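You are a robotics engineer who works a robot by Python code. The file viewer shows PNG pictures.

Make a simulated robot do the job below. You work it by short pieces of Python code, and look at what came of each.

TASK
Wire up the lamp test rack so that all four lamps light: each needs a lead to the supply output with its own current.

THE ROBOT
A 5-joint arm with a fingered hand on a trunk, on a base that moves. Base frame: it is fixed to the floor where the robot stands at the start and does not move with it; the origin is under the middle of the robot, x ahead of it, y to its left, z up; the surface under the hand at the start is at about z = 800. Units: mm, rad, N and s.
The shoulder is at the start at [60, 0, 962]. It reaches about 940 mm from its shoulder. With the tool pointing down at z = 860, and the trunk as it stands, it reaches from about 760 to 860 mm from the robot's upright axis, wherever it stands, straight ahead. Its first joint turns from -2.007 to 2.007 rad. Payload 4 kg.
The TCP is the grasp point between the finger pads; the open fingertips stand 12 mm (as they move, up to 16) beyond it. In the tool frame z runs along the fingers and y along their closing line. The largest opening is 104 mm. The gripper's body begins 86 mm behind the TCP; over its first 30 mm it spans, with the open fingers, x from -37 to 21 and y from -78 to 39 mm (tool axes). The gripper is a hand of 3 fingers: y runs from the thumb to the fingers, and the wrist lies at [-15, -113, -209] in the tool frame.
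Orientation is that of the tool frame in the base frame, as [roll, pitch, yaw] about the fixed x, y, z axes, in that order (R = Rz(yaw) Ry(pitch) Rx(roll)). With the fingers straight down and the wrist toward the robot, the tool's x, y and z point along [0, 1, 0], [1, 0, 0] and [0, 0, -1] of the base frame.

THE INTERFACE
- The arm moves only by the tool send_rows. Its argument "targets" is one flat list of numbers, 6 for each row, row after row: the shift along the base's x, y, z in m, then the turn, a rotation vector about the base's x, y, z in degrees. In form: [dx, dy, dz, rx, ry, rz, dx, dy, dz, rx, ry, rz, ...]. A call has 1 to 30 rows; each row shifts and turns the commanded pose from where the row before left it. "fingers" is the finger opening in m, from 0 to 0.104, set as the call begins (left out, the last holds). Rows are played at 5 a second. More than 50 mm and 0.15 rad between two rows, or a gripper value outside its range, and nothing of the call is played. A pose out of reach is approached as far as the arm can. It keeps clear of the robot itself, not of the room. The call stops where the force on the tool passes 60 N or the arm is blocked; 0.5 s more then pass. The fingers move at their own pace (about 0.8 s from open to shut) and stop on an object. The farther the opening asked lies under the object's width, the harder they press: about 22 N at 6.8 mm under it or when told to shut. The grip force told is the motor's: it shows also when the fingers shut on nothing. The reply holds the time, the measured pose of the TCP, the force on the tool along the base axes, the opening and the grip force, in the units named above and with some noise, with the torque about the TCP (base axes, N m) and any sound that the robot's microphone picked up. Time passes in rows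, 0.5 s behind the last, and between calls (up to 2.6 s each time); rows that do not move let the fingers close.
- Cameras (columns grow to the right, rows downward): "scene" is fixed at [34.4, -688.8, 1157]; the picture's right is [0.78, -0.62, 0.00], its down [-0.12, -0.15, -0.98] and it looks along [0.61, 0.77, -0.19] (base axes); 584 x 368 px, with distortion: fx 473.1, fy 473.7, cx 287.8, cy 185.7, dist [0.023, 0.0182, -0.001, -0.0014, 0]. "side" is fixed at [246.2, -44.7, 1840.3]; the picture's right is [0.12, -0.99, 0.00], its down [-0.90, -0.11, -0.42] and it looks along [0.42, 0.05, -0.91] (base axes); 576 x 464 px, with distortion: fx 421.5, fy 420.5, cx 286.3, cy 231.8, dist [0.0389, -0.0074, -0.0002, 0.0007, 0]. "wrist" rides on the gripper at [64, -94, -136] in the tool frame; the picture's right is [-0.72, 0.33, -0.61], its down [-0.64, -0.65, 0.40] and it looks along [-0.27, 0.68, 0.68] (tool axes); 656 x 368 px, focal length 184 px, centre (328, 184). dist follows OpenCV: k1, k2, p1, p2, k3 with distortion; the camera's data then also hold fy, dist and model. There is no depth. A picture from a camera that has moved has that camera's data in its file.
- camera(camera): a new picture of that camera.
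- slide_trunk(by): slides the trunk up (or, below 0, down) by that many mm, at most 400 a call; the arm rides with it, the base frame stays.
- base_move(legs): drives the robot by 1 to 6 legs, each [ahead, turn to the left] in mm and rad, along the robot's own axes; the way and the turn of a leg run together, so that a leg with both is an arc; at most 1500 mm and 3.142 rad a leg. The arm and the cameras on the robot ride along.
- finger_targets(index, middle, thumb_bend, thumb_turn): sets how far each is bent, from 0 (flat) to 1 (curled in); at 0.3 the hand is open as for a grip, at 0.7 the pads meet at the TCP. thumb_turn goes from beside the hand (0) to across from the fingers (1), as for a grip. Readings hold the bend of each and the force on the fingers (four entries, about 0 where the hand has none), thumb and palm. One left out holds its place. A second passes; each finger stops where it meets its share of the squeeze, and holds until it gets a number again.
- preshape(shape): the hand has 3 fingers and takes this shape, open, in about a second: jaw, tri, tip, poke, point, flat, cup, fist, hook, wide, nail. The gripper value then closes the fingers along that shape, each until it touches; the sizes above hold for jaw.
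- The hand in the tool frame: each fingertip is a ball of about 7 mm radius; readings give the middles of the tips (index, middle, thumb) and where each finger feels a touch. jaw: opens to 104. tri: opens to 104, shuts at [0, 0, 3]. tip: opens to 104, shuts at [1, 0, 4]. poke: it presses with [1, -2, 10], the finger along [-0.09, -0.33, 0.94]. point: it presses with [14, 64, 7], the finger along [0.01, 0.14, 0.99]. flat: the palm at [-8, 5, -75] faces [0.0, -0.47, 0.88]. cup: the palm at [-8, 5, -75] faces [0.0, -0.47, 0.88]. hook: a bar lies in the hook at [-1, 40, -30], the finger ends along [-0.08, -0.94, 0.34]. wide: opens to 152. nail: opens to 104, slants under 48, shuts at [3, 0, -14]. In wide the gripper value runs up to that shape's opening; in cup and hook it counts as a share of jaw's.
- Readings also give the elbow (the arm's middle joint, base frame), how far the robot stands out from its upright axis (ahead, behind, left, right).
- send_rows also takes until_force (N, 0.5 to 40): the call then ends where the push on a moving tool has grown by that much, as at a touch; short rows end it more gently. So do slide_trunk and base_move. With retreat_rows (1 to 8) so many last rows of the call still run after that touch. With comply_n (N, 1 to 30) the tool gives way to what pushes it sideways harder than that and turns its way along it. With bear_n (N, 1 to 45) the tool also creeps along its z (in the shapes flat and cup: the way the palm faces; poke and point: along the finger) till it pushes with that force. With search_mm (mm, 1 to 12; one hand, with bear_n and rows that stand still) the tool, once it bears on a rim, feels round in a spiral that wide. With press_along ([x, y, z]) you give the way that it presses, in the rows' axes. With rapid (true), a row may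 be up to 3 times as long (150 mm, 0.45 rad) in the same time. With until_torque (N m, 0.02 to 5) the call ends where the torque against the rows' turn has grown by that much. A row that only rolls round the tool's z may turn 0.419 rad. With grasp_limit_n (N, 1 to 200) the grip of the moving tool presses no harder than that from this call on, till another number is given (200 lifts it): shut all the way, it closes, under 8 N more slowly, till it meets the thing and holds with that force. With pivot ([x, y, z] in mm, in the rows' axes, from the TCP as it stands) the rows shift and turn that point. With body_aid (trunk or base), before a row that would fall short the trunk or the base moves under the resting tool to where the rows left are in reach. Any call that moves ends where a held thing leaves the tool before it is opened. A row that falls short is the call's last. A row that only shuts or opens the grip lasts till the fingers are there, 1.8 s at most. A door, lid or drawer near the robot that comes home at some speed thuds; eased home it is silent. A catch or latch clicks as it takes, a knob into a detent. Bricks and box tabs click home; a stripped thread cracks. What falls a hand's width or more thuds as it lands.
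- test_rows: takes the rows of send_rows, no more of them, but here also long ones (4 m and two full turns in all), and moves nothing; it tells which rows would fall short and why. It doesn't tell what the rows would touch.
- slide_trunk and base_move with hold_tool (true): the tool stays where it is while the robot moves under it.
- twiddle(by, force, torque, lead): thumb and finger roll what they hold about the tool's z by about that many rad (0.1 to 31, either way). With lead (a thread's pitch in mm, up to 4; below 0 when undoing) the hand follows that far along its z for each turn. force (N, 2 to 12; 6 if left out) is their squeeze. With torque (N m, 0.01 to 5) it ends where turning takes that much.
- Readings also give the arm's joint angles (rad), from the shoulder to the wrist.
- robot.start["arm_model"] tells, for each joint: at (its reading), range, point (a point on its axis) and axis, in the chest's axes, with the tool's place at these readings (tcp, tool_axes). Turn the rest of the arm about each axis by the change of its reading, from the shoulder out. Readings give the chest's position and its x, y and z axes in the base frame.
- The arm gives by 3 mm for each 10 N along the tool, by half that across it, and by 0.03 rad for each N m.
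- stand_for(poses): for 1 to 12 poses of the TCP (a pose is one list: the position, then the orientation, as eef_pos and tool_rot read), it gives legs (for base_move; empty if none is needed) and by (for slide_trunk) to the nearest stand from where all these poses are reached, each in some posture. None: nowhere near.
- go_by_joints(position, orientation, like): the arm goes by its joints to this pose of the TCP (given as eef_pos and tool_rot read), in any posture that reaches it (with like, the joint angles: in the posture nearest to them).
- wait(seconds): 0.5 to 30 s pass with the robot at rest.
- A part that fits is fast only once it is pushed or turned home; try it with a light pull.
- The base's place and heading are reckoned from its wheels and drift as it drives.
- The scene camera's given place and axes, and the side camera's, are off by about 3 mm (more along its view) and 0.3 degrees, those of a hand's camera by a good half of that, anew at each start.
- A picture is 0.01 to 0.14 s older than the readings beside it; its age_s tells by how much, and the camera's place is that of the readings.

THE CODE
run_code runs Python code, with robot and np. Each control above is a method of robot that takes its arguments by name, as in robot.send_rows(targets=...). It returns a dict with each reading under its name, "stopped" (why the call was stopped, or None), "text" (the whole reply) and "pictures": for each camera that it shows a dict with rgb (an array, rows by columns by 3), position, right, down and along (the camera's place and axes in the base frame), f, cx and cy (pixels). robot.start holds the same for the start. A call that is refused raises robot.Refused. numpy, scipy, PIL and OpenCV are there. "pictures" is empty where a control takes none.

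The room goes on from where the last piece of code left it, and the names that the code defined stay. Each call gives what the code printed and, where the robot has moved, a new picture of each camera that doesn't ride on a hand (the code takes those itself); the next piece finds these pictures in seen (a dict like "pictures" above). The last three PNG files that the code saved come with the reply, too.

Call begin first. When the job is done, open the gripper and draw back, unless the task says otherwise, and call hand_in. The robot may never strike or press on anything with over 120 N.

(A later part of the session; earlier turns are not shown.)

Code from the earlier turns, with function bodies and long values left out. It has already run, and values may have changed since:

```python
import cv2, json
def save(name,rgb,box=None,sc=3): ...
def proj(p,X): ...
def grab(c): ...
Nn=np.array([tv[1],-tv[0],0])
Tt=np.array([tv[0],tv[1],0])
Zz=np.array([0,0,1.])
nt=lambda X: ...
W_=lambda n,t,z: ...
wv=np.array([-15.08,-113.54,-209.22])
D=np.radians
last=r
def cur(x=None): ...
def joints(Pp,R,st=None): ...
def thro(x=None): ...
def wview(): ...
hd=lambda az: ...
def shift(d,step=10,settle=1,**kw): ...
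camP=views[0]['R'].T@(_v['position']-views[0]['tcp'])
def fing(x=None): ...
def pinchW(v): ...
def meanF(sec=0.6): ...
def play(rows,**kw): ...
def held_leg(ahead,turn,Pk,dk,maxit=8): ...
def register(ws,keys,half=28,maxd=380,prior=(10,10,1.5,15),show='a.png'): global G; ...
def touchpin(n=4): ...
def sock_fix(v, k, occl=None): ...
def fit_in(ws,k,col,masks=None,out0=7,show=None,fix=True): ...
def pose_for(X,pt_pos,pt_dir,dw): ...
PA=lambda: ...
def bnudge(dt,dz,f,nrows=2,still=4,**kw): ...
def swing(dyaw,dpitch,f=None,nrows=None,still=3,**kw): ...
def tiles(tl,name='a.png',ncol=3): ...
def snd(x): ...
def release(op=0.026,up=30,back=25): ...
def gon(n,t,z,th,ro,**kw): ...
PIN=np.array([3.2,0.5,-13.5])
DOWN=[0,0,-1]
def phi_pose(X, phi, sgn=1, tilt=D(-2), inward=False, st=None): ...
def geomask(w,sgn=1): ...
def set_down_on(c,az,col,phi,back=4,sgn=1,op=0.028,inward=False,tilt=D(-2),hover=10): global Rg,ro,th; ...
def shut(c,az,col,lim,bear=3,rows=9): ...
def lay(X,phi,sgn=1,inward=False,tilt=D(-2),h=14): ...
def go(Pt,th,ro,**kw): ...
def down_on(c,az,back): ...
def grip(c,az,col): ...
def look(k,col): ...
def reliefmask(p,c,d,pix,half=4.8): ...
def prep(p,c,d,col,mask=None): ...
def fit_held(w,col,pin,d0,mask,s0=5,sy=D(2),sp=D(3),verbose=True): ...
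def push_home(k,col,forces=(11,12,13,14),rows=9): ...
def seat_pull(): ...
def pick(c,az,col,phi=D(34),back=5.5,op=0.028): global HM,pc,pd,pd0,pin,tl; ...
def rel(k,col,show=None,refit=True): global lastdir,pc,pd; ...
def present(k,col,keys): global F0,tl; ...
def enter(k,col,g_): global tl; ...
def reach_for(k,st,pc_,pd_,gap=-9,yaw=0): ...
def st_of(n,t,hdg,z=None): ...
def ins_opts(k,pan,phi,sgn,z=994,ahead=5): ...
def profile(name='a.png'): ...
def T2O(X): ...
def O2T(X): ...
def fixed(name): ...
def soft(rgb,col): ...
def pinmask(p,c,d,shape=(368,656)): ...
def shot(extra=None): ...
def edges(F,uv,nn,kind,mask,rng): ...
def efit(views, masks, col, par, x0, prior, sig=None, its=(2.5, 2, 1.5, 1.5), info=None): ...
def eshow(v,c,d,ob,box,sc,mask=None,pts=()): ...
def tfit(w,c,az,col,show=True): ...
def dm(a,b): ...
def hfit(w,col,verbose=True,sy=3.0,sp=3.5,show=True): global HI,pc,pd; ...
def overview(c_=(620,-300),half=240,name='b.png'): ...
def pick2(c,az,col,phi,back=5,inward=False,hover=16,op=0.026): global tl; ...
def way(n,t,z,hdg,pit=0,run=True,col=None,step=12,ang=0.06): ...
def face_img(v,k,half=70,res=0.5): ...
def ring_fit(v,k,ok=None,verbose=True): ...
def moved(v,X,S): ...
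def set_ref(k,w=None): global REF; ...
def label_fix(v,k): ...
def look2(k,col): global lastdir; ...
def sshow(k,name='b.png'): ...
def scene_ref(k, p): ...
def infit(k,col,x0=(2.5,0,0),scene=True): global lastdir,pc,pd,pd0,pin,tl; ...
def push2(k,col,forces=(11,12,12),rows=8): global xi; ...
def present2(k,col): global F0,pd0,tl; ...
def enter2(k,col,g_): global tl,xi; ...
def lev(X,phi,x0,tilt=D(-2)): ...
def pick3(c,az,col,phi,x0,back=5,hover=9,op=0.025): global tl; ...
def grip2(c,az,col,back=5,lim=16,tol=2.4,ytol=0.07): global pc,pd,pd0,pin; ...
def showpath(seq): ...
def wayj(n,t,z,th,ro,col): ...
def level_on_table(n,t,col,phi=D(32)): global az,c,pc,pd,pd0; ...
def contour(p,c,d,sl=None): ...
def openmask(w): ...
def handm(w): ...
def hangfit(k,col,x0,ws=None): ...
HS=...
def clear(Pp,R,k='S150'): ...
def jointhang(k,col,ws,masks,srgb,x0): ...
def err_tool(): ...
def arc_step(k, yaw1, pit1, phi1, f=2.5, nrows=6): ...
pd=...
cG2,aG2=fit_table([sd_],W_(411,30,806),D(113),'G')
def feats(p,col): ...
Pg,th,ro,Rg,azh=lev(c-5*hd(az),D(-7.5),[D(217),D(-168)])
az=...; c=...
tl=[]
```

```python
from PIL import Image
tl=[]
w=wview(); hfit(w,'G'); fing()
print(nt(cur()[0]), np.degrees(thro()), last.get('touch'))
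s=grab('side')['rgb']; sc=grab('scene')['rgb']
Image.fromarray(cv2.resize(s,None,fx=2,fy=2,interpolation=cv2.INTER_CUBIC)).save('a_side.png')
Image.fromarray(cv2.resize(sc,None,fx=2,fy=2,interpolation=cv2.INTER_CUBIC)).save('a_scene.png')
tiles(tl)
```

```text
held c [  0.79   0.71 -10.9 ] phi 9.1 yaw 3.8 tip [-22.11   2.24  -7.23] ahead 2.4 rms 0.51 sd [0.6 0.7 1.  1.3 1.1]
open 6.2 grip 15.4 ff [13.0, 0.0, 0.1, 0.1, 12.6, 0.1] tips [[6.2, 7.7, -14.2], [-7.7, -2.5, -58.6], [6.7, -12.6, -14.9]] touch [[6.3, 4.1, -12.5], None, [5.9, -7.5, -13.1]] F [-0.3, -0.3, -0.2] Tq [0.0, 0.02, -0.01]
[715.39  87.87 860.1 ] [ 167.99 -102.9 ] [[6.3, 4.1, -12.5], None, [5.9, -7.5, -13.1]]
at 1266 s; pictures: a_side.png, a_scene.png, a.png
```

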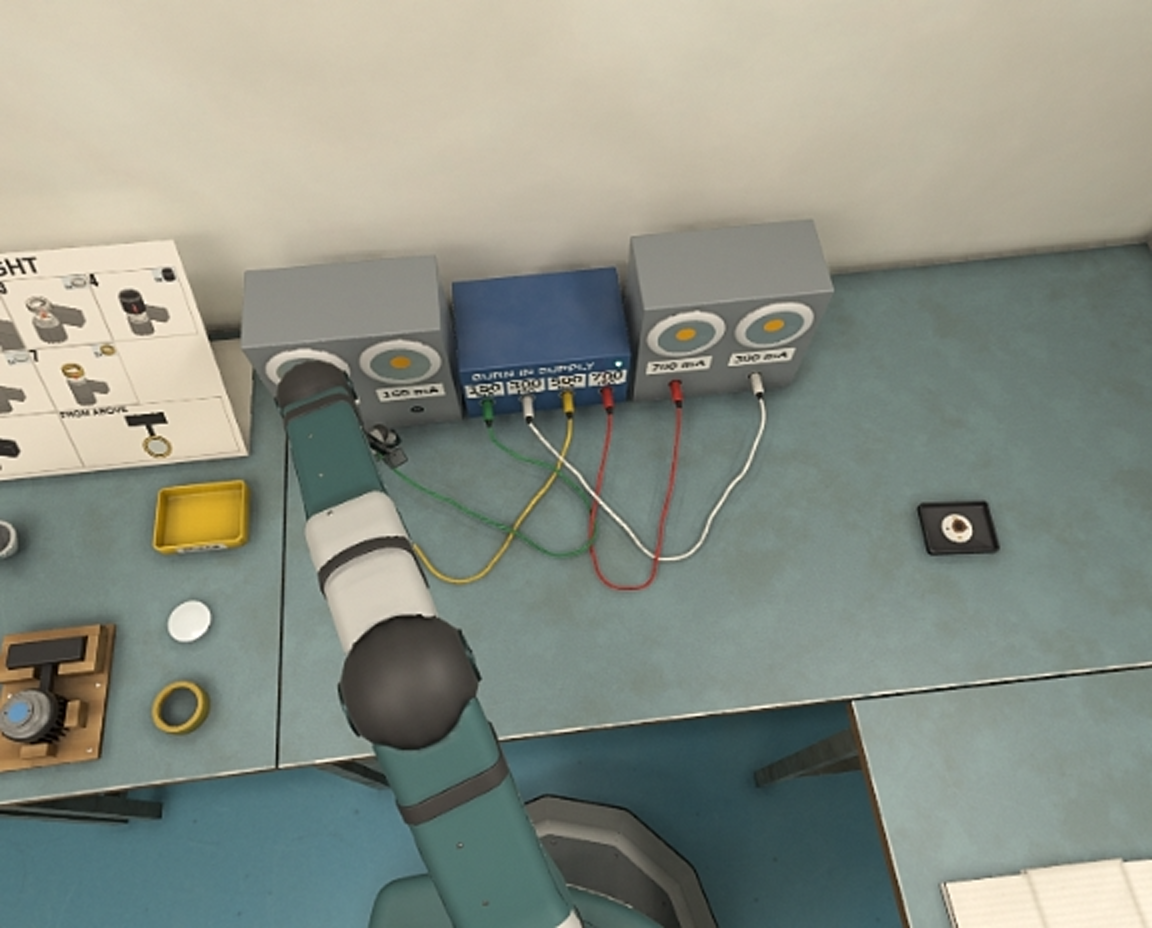

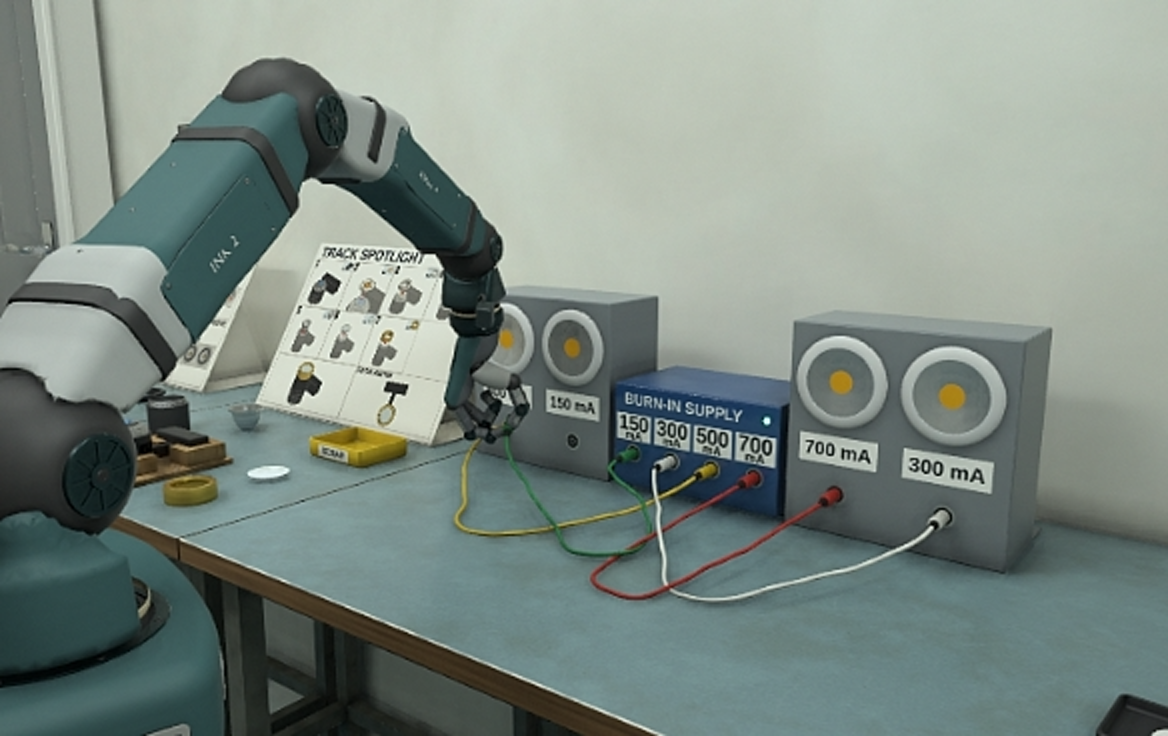

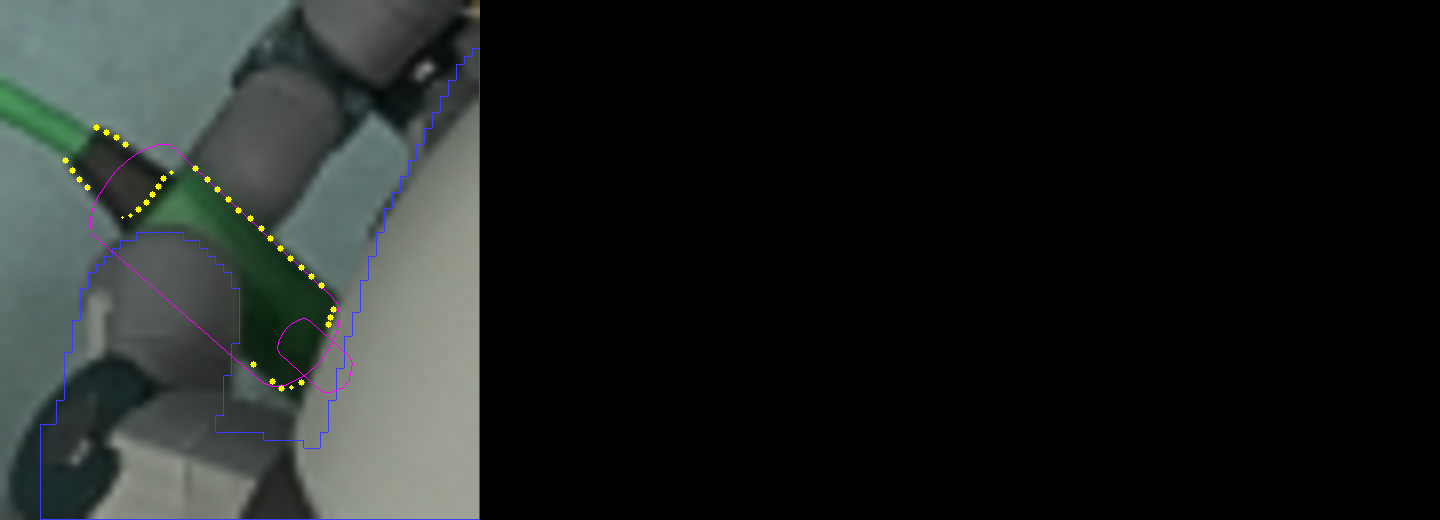

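```python
pd0=pd.copy()
showpath([(690,60,875,160,-90),(675,30,875,150,-75),(680,5,850,135,-52)])
for ph in (32,38,42):
    Pg,th,ro,R,azh=phi_pose(W_(686,5,806.3),D(ph),-1); print(ph,np.degrees([th,ro,azh]).round(),joints(Pg,R)[0].round(2),round(joints(Pg,R)[1]),clear(Pg,R,'L150'),'pitch now %.0f'%np.degrees(np.arcsin((R@pd)[2])))
overview((660,-20),180)
print(HS)
```

```text
(690, 60, 875, 160, -90) heading 13 pitch 10 tilt 34 [-0.54  0.62  1.51  0.66 -1.57] 557 cam [585.  30. 998.] wrist [ 625.   70. 1093.]
(675, 30, 875, 150, -75) heading -6 pitch 19 tilt 25 [-0.49  0.5   1.74  0.37 -1.31] 504 cam [547.  17. 978.] wrist [ 581.   31. 1082.]
(680, 5, 850, 135, -52) heading -36 pitch 24 tilt 4 [-0.43  0.49  1.94 -0.08 -0.91] 453 cam [534.  20. 924.] wrist [ 543.   -7. 1031.]
32 [131. -45. -47.] [-0.42  0.59  1.97 -0.28 -0.78] 446 ('table -0', 'face', array([ 73.,  64.,  60.,  93.,  84.,  63.,  76., 101., 118., 134., 135., 193.])) pitch now 23
38 [127. -51. -43.] [-0.43  0.6   2.01 -0.38 -0.89] 436 ('table -0', 'face', array([ 74.,  66.,  65., 100.,  86.,  66.,  84., 101., 117., 136., 142., 204.])) pitch now 29
42 [125. -55. -40.] [-0.43  0.6   2.03 -0.46 -0.95] 429 ('table -0', 'face', array([ 75.,  68.,  68., 105.,  87.,  68.,  89., 100., 116., 136., 147., 212.])) pitch now 33
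[[   3.    18.   -13.     7. ]
 [   5.    33.   -17.     7.5]
 [   8.    50.   -37.     8.5]
 [  12.    30.   -82.    10. ]
 [  -9.     3.   -31.     7.5]
 [ -12.    30.   -34.     8.5]
 [ -18.    30.   -82.    10. ]
 [   3.   -19.   -15.     7. ]
 [   3.   -40.   -22.     8.5]
 [   5.   -47.   -55.    11. ]
 [ -15.   -55.  -128.    33. ]
 [ -15.  -113.  -209.    48. ]]
at 1266 s; pictures: b.png
```

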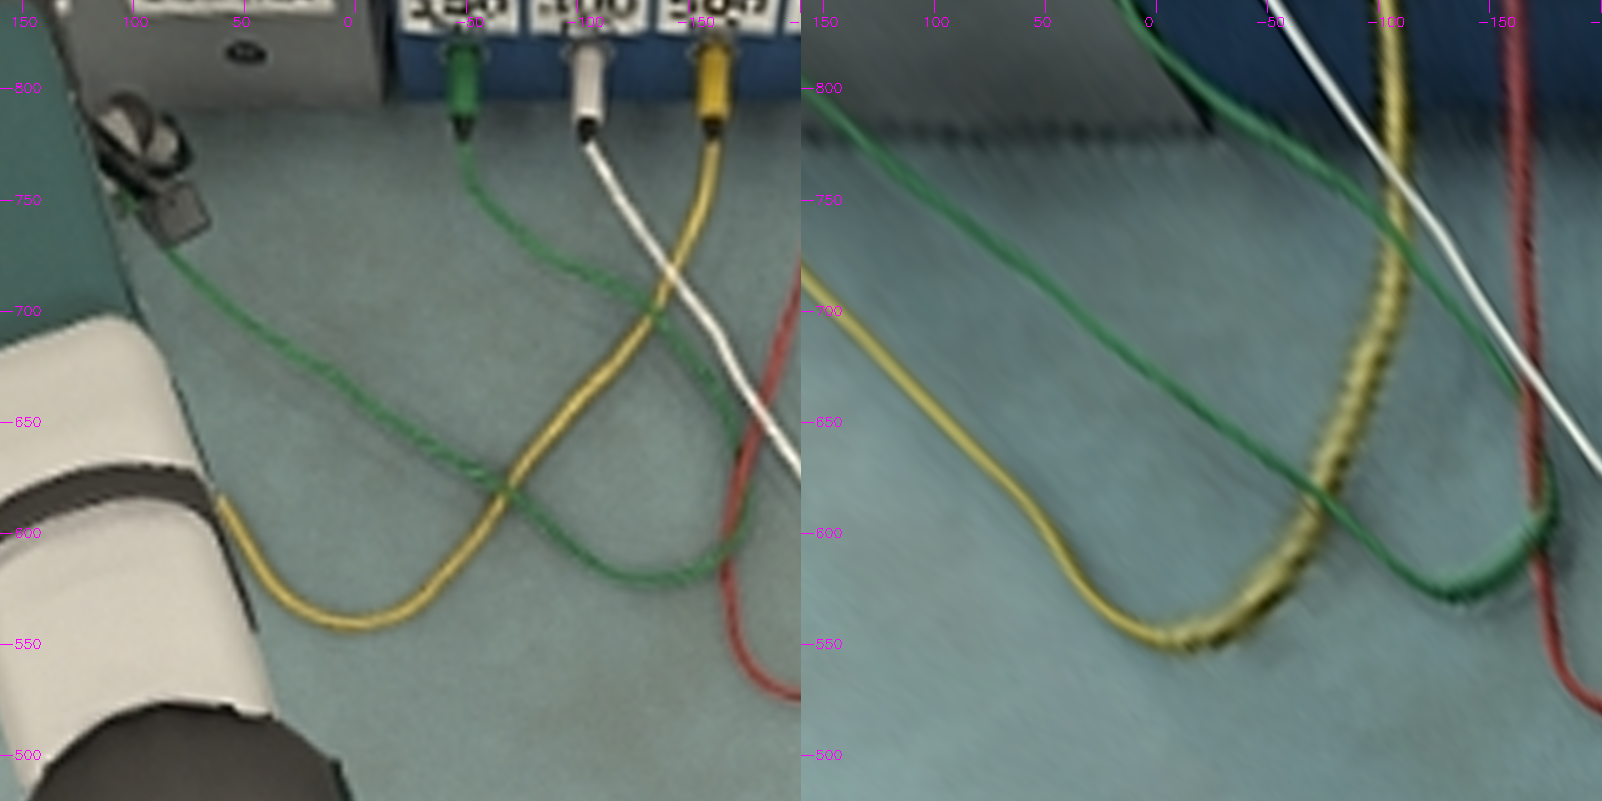

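```python
tl=[]
try:
    wayj(690,70,872,160,-90,'G')
    wayj(682,45,868,150,-75,'G')
    wayj(686,25,850,137,-58,'G')
finally: tiles(tl)
fing()
```

```text
go err [ 1.45  0.88 -0.65] [ 0.26 -0.13] F [-0.3, -0.2, -1.6]
   5.6 [14.2, 0.0, 0.1, 0.1, 14.3, 0.1] [8.7, 8.9, -13.2] [5.5, -11.6, -14.7]
held c [  0.11   1.74 -11.87] phi 2.0 yaw 14.4 tip [-22.39   7.52 -11.09] ahead 2.9 rms 0.37 sd [0.5 0.6 0.8 1.3 0.8]
Traceback (most recent call last):
  File "code170", line 3, in <module>
    wayj(690,70,872,160,-90,'G')
    ~~~~^^^^^^^^^^^^^^^^^^^^^^^^
  File "code142", line 7, in wayj
    if np.linalg.norm(pc+pd*(LB/2+LP)-t0_)>4.5: raise Lost('plug shifted')
                                                ^^^^^^^^^^^^^^^^^^^^^^^^^^
Lost: plug shifted
at 1268 s; pictures: scene, side, a.png
```

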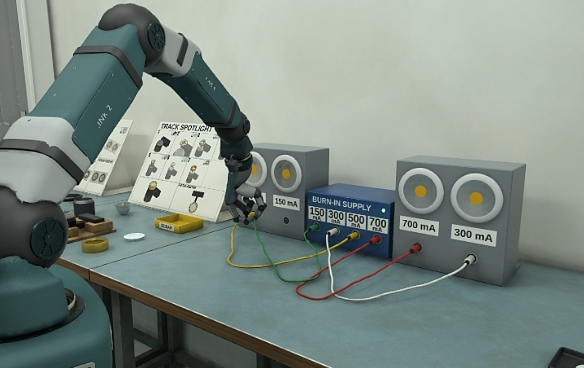

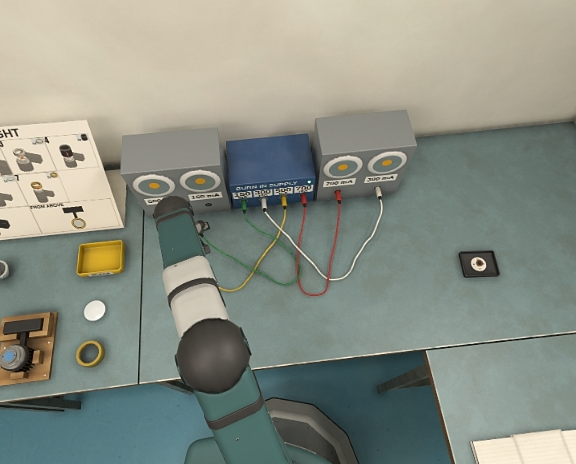

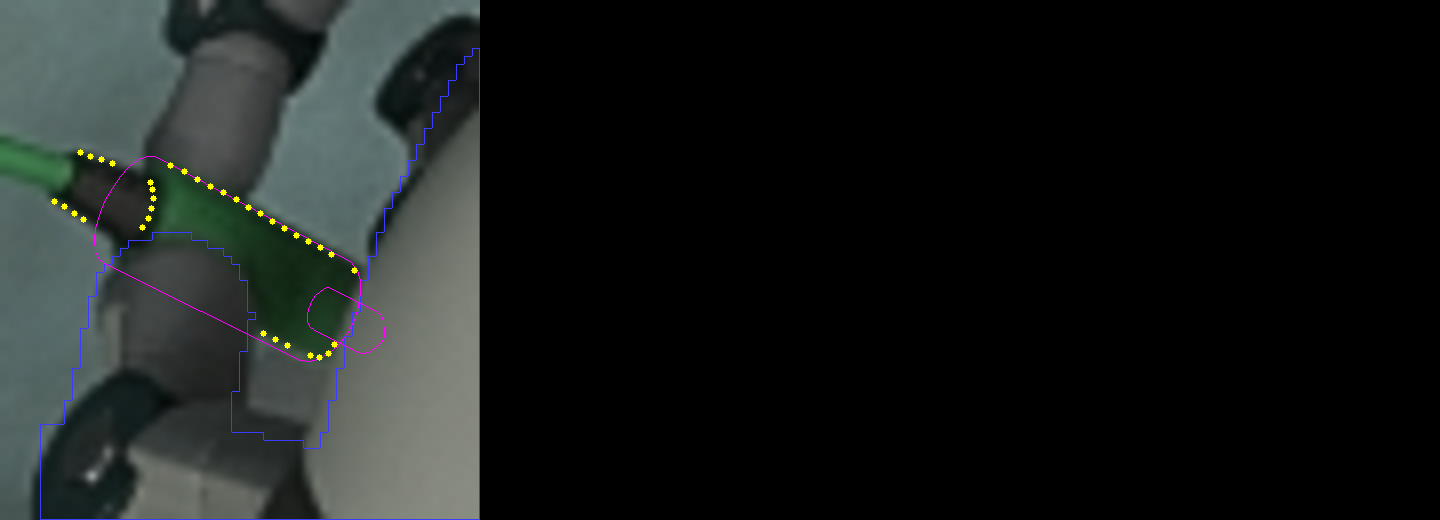

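```python
tl=[]
fing()
play([[0]*6]*2,fingers=0.0,grasp_limit_n=9); fing()
shift(-Tt*22-Zz*42,step=10,settle=2); fing()
pd0=pd.copy(); hfit(wview(),'G',sp=6,sy=6)
P_,R_=cur(); d=R_@pd; print('pinch',nt(P_+R_@PIN),'heading %.0f pitch %.0f'%(np.degrees(np.arctan2(d@Tt,d@Nn)),np.degrees(np.arcsin(d[2]))),clear(P_,R_,'L150'))
tiles(tl); overview((690,30),150)
```

```text
open 5.6 grip 14.6 ff [14.2, 0.0, 0.1, 0.1, 14.3, 0.1] tips [[8.7, 8.9, -13.2], [-7.7, -2.5, -58.6], [5.5, -11.6, -14.7]] touch [[8.0, 5.2, -12.1], None, [7.1, -7.8, -11.6]] F [-0.3, -0.2, -1.6] Tq [0.0, 0.01, -0.03]
open 5.8 grip 9.5 ff [8.9, 0.0, 0.0, 0.1, 8.4, 0.1] tips [[3.0, 8.3, -14.0], [-7.7, -2.5, -58.6], [5.9, -13.4, -14.7]] touch [[5.7, 4.4, -13.3], None, [4.8, -8.1, -13.1]] F [0.6, -0.3, 0.2] Tq [0.0, -0.02, 0.01]
open 5.7 grip 9.0 ff [8.2, 0.0, 0.0, 0.0, 7.9, 0.0] tips [[3.0, 8.6, -13.4], [-7.7, -2.5, -58.6], [5.0, -12.7, -14.4]] touch [[3.2, 3.4, -11.9], None, [4.0, -7.6, -12.4]] F [0.8, 0.3, 0.1] Tq [0.03, 0.01, 0.04]
held c [ -1.79   1.01 -10.89] phi 1.1 yaw 4.5 tip [-24.97   2.84 -10.45] ahead 4.7 rms 0.35 sd [0.6 0.7 0.9 1.7 1.1]
pinch [690.93  51.91 828.87] heading 18 pitch 16 ('table 5', 'face', array([ 81.,  84.,  94., 114.,  77.,  74.,  87.,  82.,  83.,  96.,  86., 104.]))
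at 1270 s; pictures: scene, side, a.png, b.png
```

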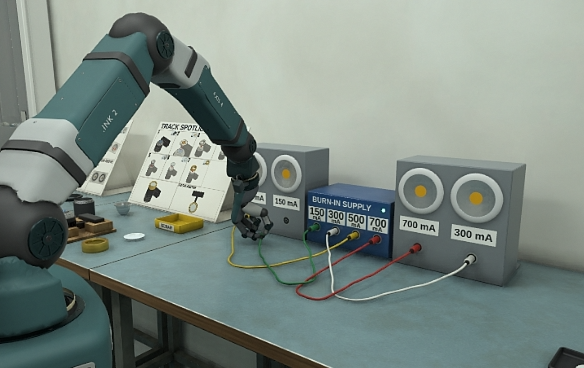

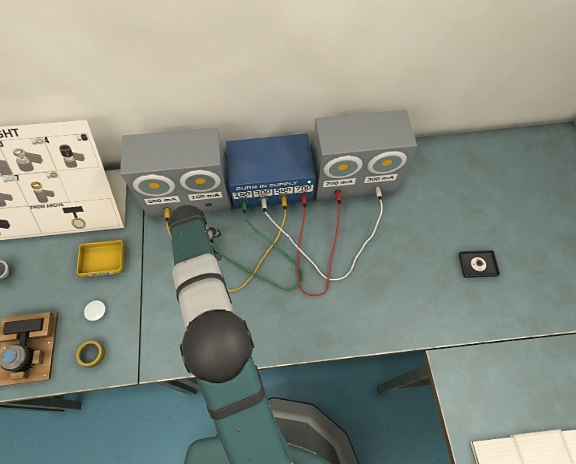

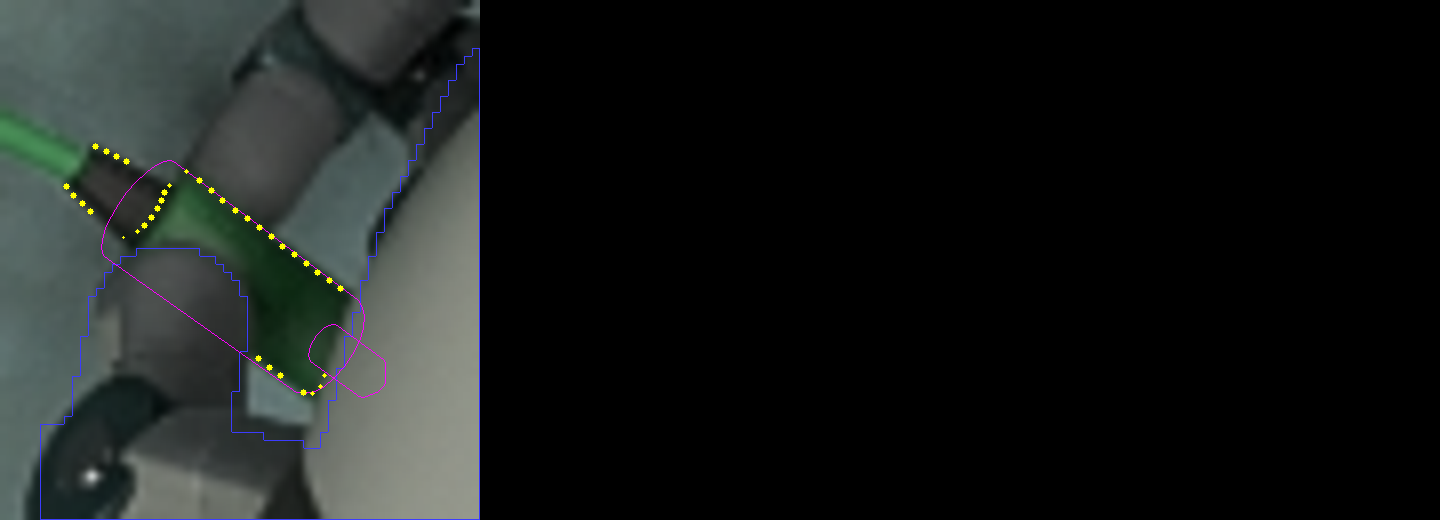

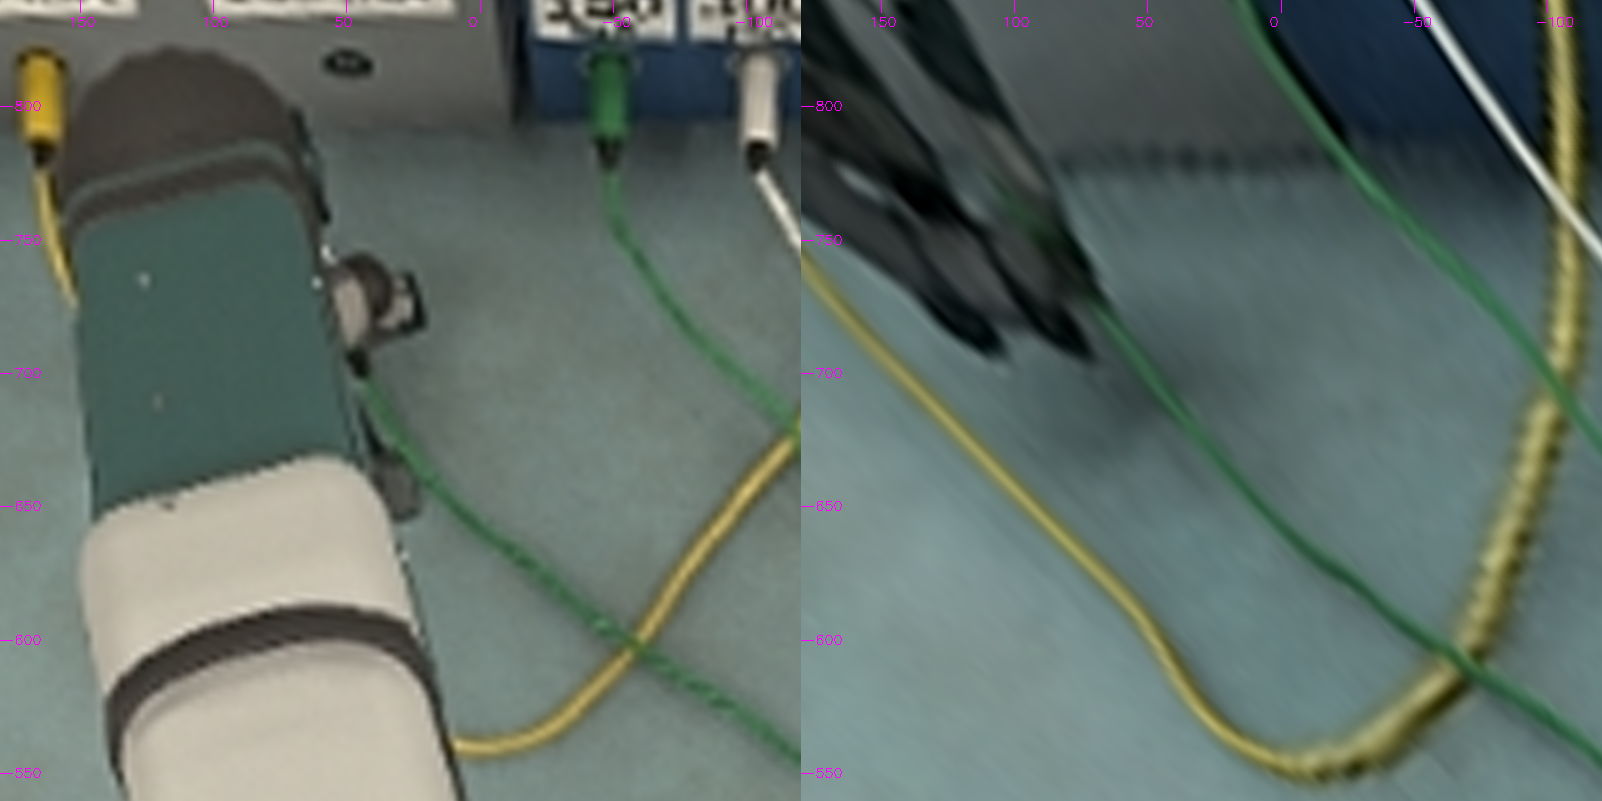

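```python
tl=[]; pd0=pd.copy()
try:
    wayj(690,48,836,150,-76,'G')
    wayj(690,42,833,140,-62,'G')
    wayj(690,38,830,130,-54,'G')
finally: tiles(tl)
fing()
P_,R_=cur(); d=R_@pd; print('pinch',nt(P_+R_@PIN),'heading %.0f pitch %.0f'%(np.degrees(np.arctan2(d@Tt,d@Nn)),np.degrees(np.arcsin(d[2]))),clear(P_,R_,'L150'))
```

```text
go err [ 1.47 -3.03  1.66] [-0.34  0.08] F [-0.4, 0.7, 0.8]
   5.8 [7.9, 0.0, 0.1, 0.0, 7.8, 0.0] [3.0, 8.6, -13.4] [3.0, -12.7, -14.0]
held c [ -3.5    1.57 -11.17] phi -3.0 yaw 9.2 tip [-26.41   5.29 -12.39] ahead 6.3 rms 0.30 sd [0.7 0.8 1.  2.5 1.6]
go err [-0.54  0.22 -0.81] [-0.03  0.12] F [-0.7, -0.1, 0.9]
   5.8 [8.0, 0.1, 0.1, 0.0, 7.8, 0.0] [3.0, 8.6, -13.4] [3.0, -12.7, -14.0]
held c [ -3.97   1.21 -12.05] phi -7.4 yaw 7.0 tip [-26.85   4.06 -15.02] ahead 6.6 rms 0.28 sd [0.7 0.8 1.1 4.2 2.7]
go err [0.34 0.23 0.09] [ 0.18 -0.09] F [-0.8, 0.8, 0.1]
   5.8 [8.1, 0.1, 0.0, 0.1, 8.2, 0.1] [3.0, 8.6, -13.4] [2.0, -13.4, -15.2]
held c [ -4.09   1.3  -11.67] phi -6.6 yaw 7.2 tip [-27.     4.21 -14.34] ahead 6.7 rms 0.35 sd [0.7 0.8 1.2 4.2 2.7]
open 5.8 grip 8.9 ff [8.1, 0.1, 0.0, 0.1, 8.2, 0.1] tips [[3.0, 8.6, -13.4], [-7.7, -2.5, -58.6], [2.0, -13.4, -15.2]] touch [[1.4, 3.9, -11.8], None, [3.1, -8.0, -11.9]] F [-0.8, 0.8, 0.1] Tq [-0.03, 0.02, 0.01]
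pinch [690.39  38.14 830.11] heading -26 pitch 44 ('table 22', 'face', array([ 71.,  64.,  64.,  99.,  80.,  62.,  80.,  94., 109., 128., 133., 191.]))
at 1276 s; pictures: scene, side, a.png
```

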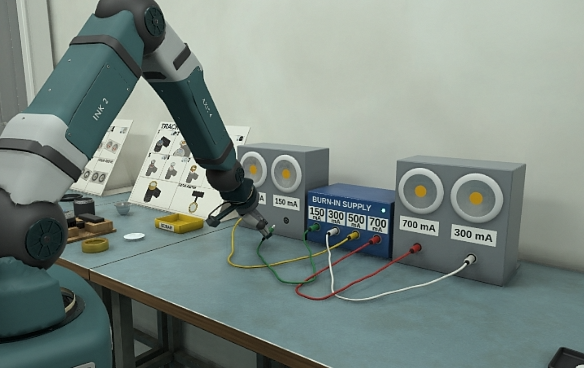

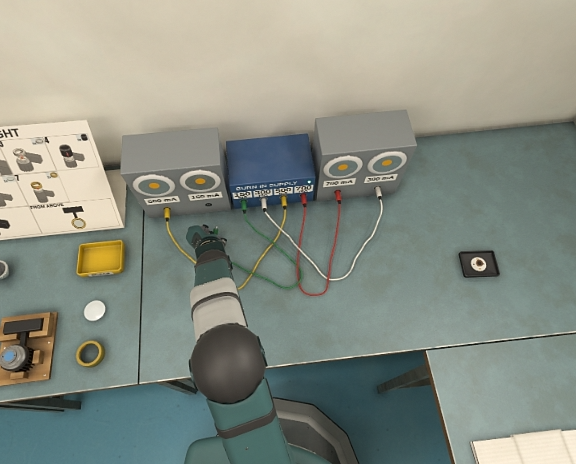

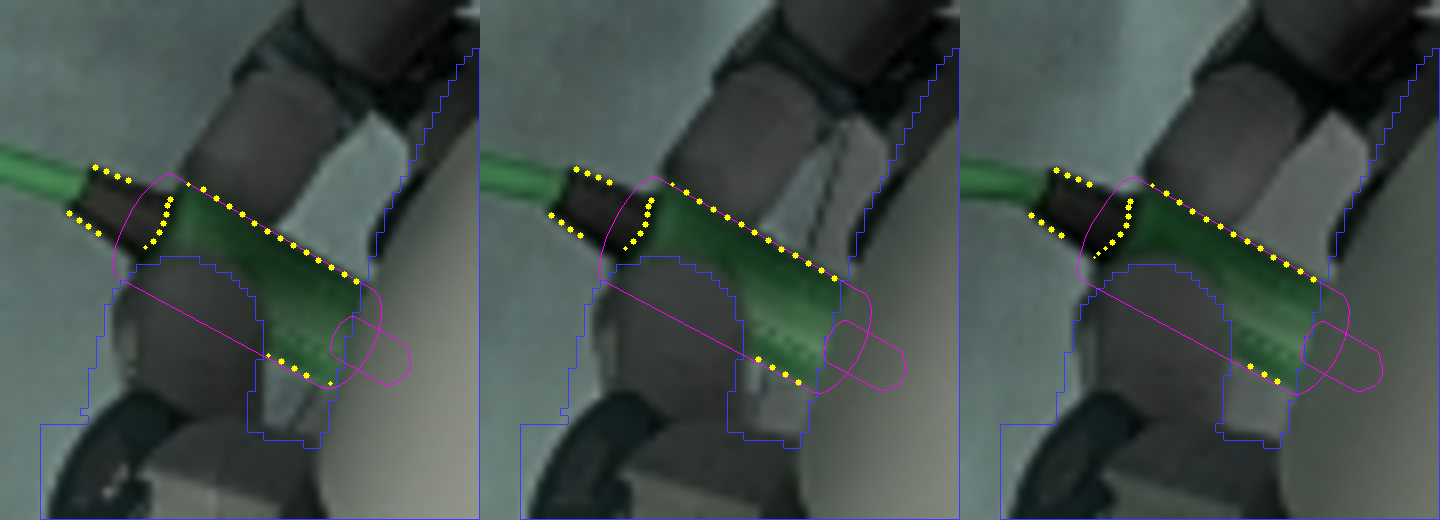

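```python
Pg,th,ro,R,azh=phi_pose(W_(690,36,806.3),D(38),-1); print('cam',nt(Pg+R@camP),'wrist',nt(Pg+R@wv),np.degrees([th,ro,azh]))
assert (Pg+R@camP)[2]>840
tl=[]; pd0=pd.copy()
try: level_on_table(690,36,'G',D(38))
finally: tiles(tl)
fing(); sshow('L150')
```

```text
cam [535.34  42.96 861.56] wrist [531.77  12.41 967.7 ] [127.44 -50.81 -39.98]
go err [0.29 1.87 0.88] [-0.42  0.21] F [0.7, 0.1, 0.5]
open 5.5 grip 7.0 ff [7.0, 0.0, 0.1, 0.0, 6.6, 0.1] tips [[4.1, 9.0, -13.1], [-7.7, -2.5, -58.6], [3.4, -13.0, -14.6]] touch [[2.1, 4.3, -10.4], None, [4.3, -7.8, -11.6]] F [0.3, 0.1, 0.8] Tq [0.02, 0.01, 0.04]
held c [ -3.36   0.93 -10.89] phi -4.6 yaw 6.4 tip [-26.4    3.51 -12.72] ahead 6.0 rms 0.30 sd [0.7 0.9 1.3 3.6 2.4]
z 823.8 5.5 [7.2, 0.0, 0.1, 0.0, 6.7, 0.0] [-0.3, -1.2, 0.2] [[1.7, 3.7, -9.5], None, [4.4, -8.8, -12.1]]
z 818.1 5.6 [7.0, 0.1, 0.0, 0.0, 6.6, 0.0] [0.6, -1.2, 0.2] [[1.2, 4.7, -9.7], None, [4.3, -7.8, -11.8]]
z 813.6 5.6 [7.5, 0.0, 0.1, 0.0, 7.3, 0.0] [0.0, -0.2, 1.4] [[2.2, 3.5, -9.5], None, [4.3, -8.2, -13.3]]
z 810.6 5.9 [8.1, 0.1, 0.0, 0.0, 8.4, 0.0] [-0.3, -0.5, 3.2] [[1.7, 4.0, -10.7], None, [2.9, -7.9, -11.5]]
STOP stopped in row 4: the force on the tool changed by as much as was asked; the commanded pos
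z 810.2 6.3 [7.9, 0.0, 0.0, 0.0, 8.0, 0.1] [0.6, -1.2, 1.8] [[2.8, 3.8, -9.5], None, [3.1, -7.9, -12.3]]
STOP stopped in row 4: the force on the tool changed by as much as was asked; the commanded pos
z 810.3 6.4 [7.7, 0.0, 0.0, 0.0, 7.9, 0.0] [-0.7, 0.1, 1.4] [[1.9, 4.5, -9.9], None, [3.8, -8.5, -13.5]]
open 6.4 grip 7.0 ff [7.7, 0.0, 0.0, 0.0, 7.9, 0.0] tips [[4.3, 8.9, -14.4], [-7.7, -2.5, -58.6], [2.8, -13.8, -15.0]] touch [[1.9, 4.5, -9.9], None, [3.8, -8.5, -13.5]] F [-0.7, 0.1, 1.4] Tq [0.03, 0.02, 0.01]
at 1286 s; pictures: scene, side, a.png, b.png
```

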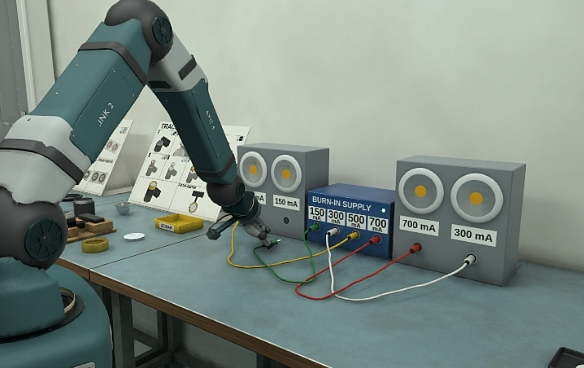

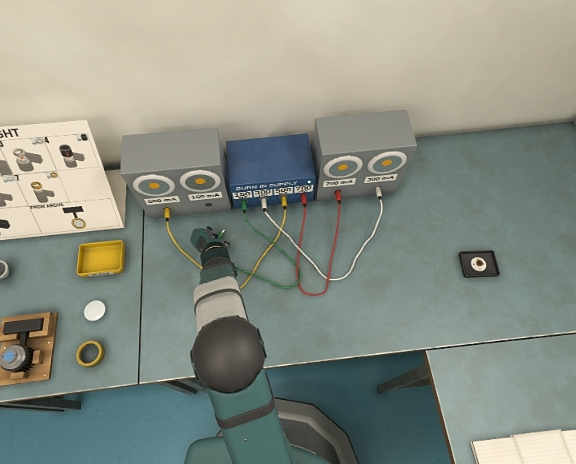

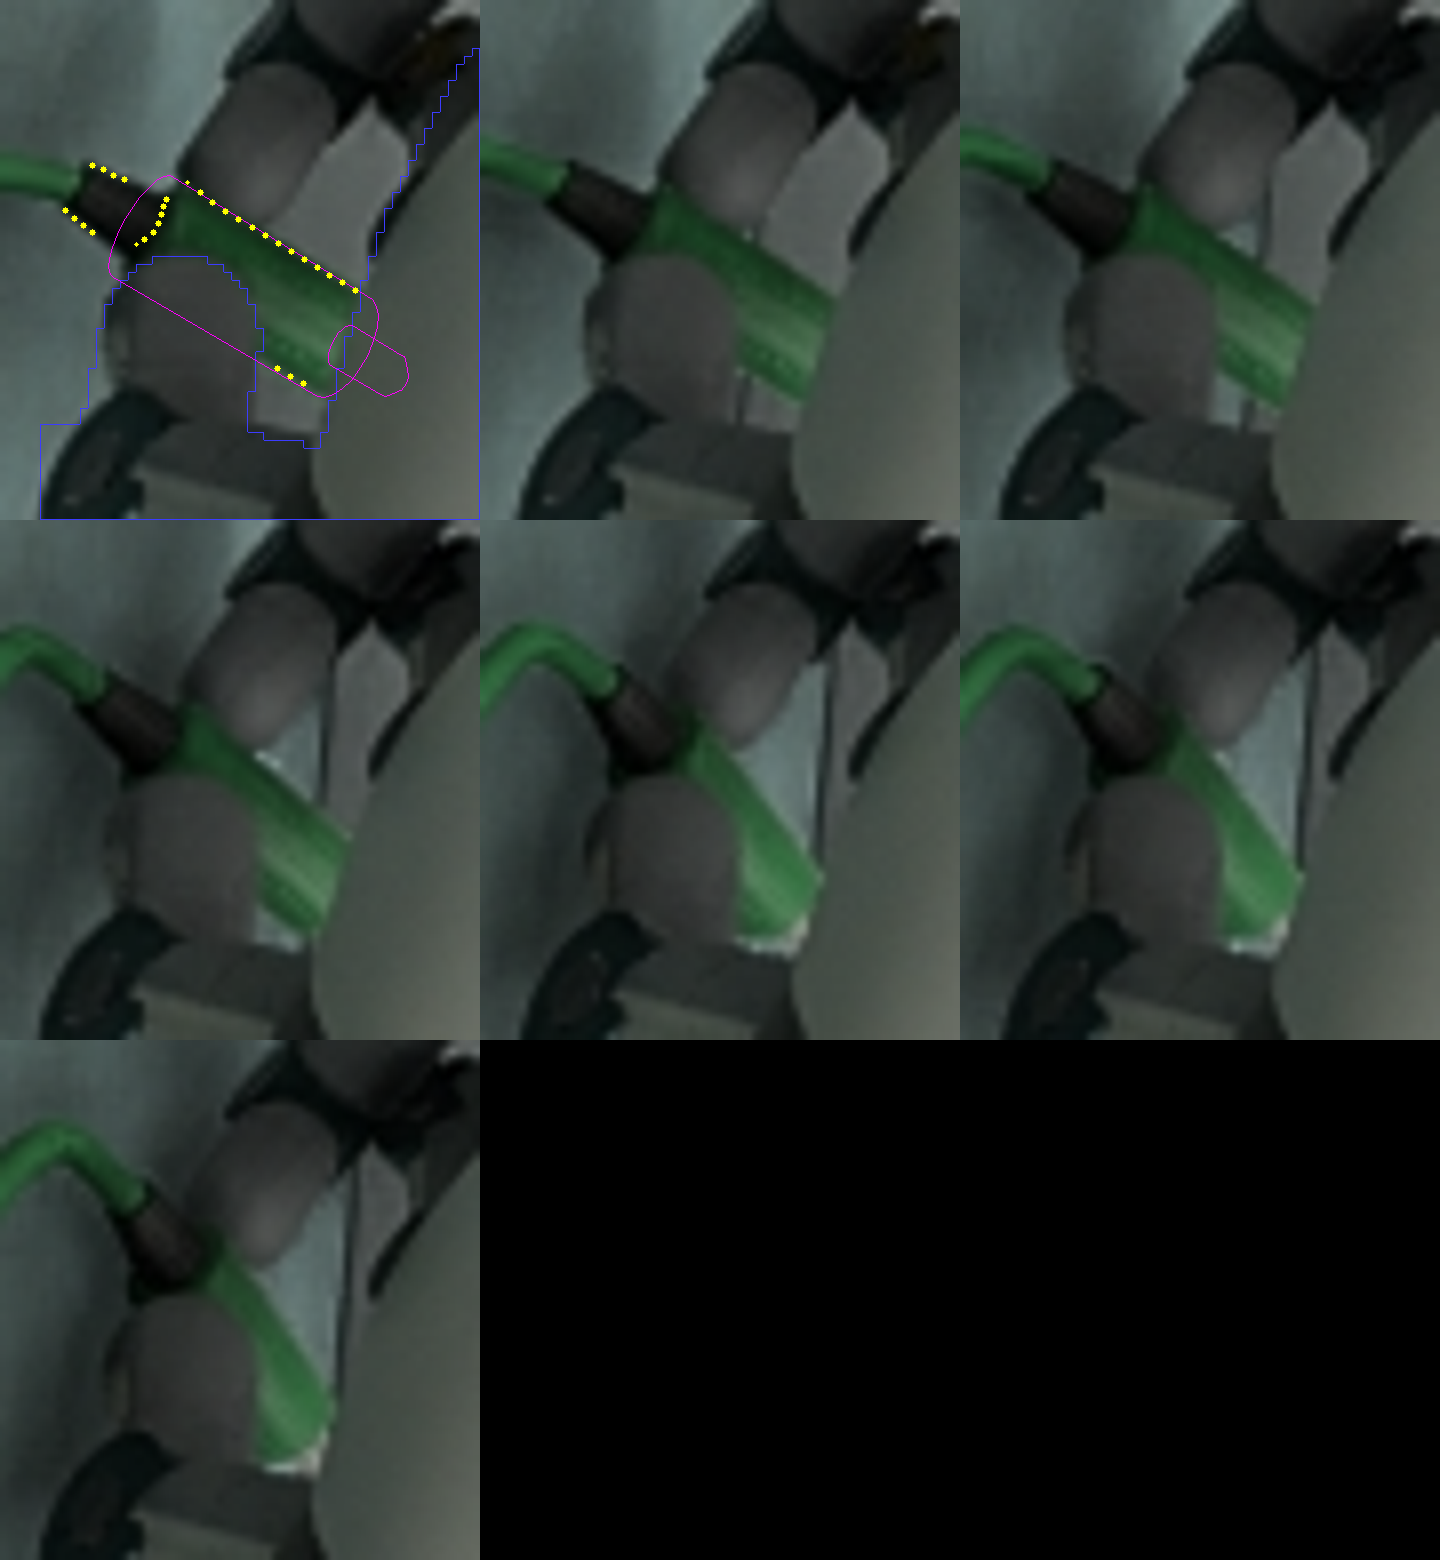

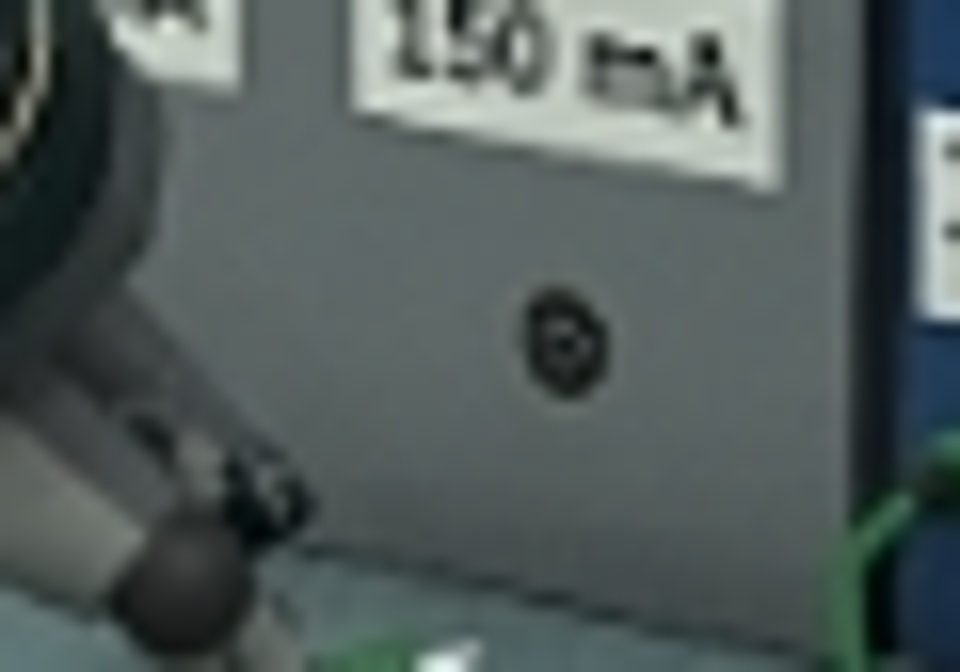

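```python
tl=[]; w=wview()
pin=np.array([3.2,0.3,-12.0])
for ph0 in (24,32):
    pd=dm(D(ph0),0); pd0=pd.copy(); pc=pin+pd*7
    hfit(w,'G',sp=8,sy=6); d=cur()[1]@pd; print('  world c',nt(cur()[0]+cur()[1]@pc),'heading %.0f pitch %.0f'%(np.degrees(np.arctan2(d@Tt,d@Nn)),np.degrees(np.arcsin(d[2]))))
tiles(tl)
sc_=fixed('scene'); u=proj(sc_,O2T(cur()[0]+cur()[1]@PIN))[0].astype(int); save('b.png',sc_['rgb'],(u[0]-30,u[1]-22,u[0]+30,u[1]+18),16)
```

```text
held c [-3.09 -0.39 -7.96] phi 23.3 yaw -1.1 tip [-24.44  -0.86   1.24] ahead 7.4 rms 0.26 sd [0.5 0.6 0.8 0.8 1. ]
  world c [698.2   28.74 809.75] heading -42 pitch 15
held c [-3.07 -0.41 -7.99] phi 23.4 yaw -1.1 tip [-24.41  -0.85   1.24] ahead 7.4 rms 0.26 sd [0.5 0.6 0.8 0.8 1. ]
  world c [698.17  28.75 809.76] heading -42 pitch 15
at 1286 s; pictures: a.png, b.png
```

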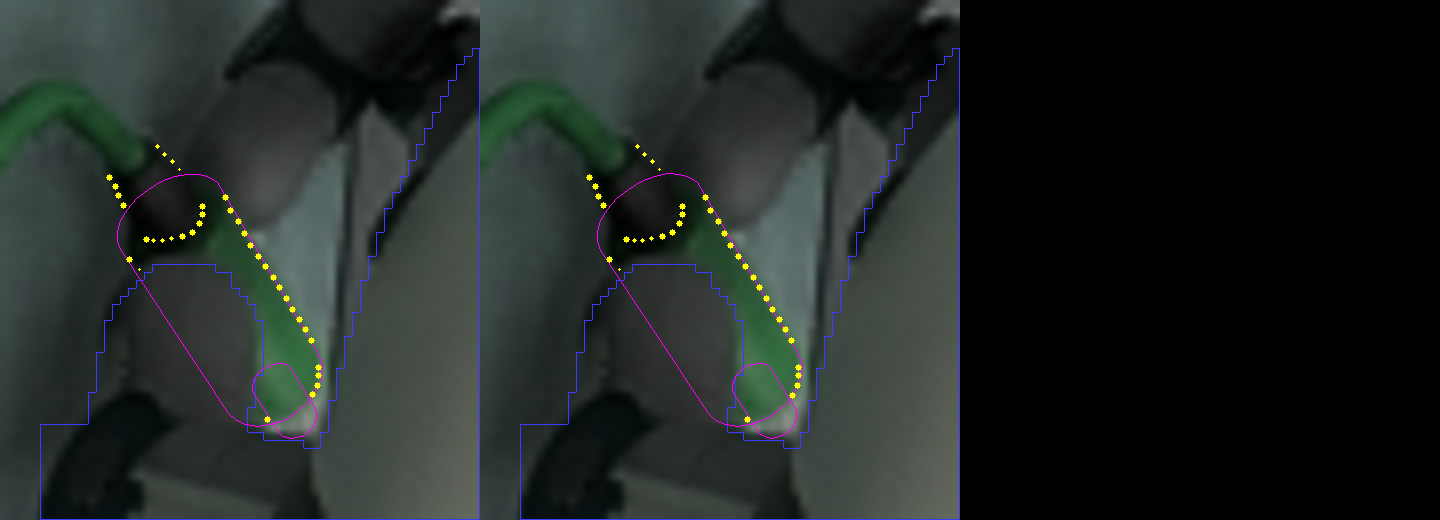

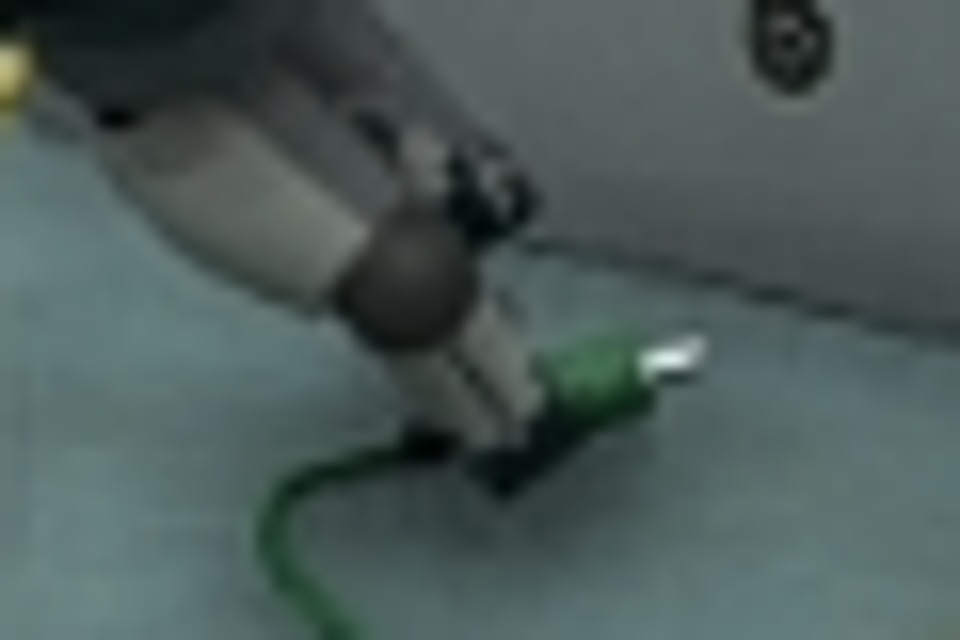

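```python
tl=[]
def rep():
    P_,R_=cur(); d=R_@pd; a=(pc-pin)@pd; ax=pc-pd*((pc-PIN)@pd); off=ax-PIN; dn=np.array([pd[2],0,-pd[0]])
    print('   pinch z %.1f heading %.0f pitch %.0f | out-of-grip offset %.1f'%((P_+R_@PIN)[2],np.degrees(np.arctan2(d@Tt,d@Nn)),np.degrees(np.arcsin(d[2])),off@dn),'touchpin',touchpin(3).round(1))
rep()
x=play([[0]*6]*8,bear_n=4,press_along=DOWN,fingers=0.0,grasp_limit_n=4); fing()
pd0=pd.copy(); hfit(wview(),'G',sp=8,sy=6); rep()
tiles(tl)
sc_=fixed('scene'); u=proj(sc_,O2T(cur()[0]+cur()[1]@PIN))[0].astype(int); save('b.png',sc_['rgb'],(u[0]-30,u[1]-22,u[0]+30,u[1]+18),16)
```

```text
pinch z 810.3 heading -42 pitch 15 | out-of-grip offset 2.6 touchpin [  3.2   0.  -10.5]
open 6.5 grip 4.1 ff [4.0, 0.1, 0.1, 0.1, 5.4, 0.0] tips [[3.6, 9.1, -13.6], [-8.0, -3.0, -56.0], [2.8, -13.8, -15.0]] touch [[2.9, 4.4, -11.7], None, [4.4, -7.7, -12.5]] F [0.6, -1.7, 3.8] Tq [0.03, 0.05, 0.04]
held c [-3.5  -0.17 -7.91] phi 25.1 yaw -1.3 tip [-24.55  -0.68   1.95] ahead 7.8 rms 0.26 sd [0.5 0.6 0.7 0.8 1. ]
   pinch z 809.9 heading -42 pitch 13 | out-of-grip offset 2.2 touchpin [  3.5   0.1 -11.9]
at 1291 s; pictures: scene, side, a.png, b.png
```

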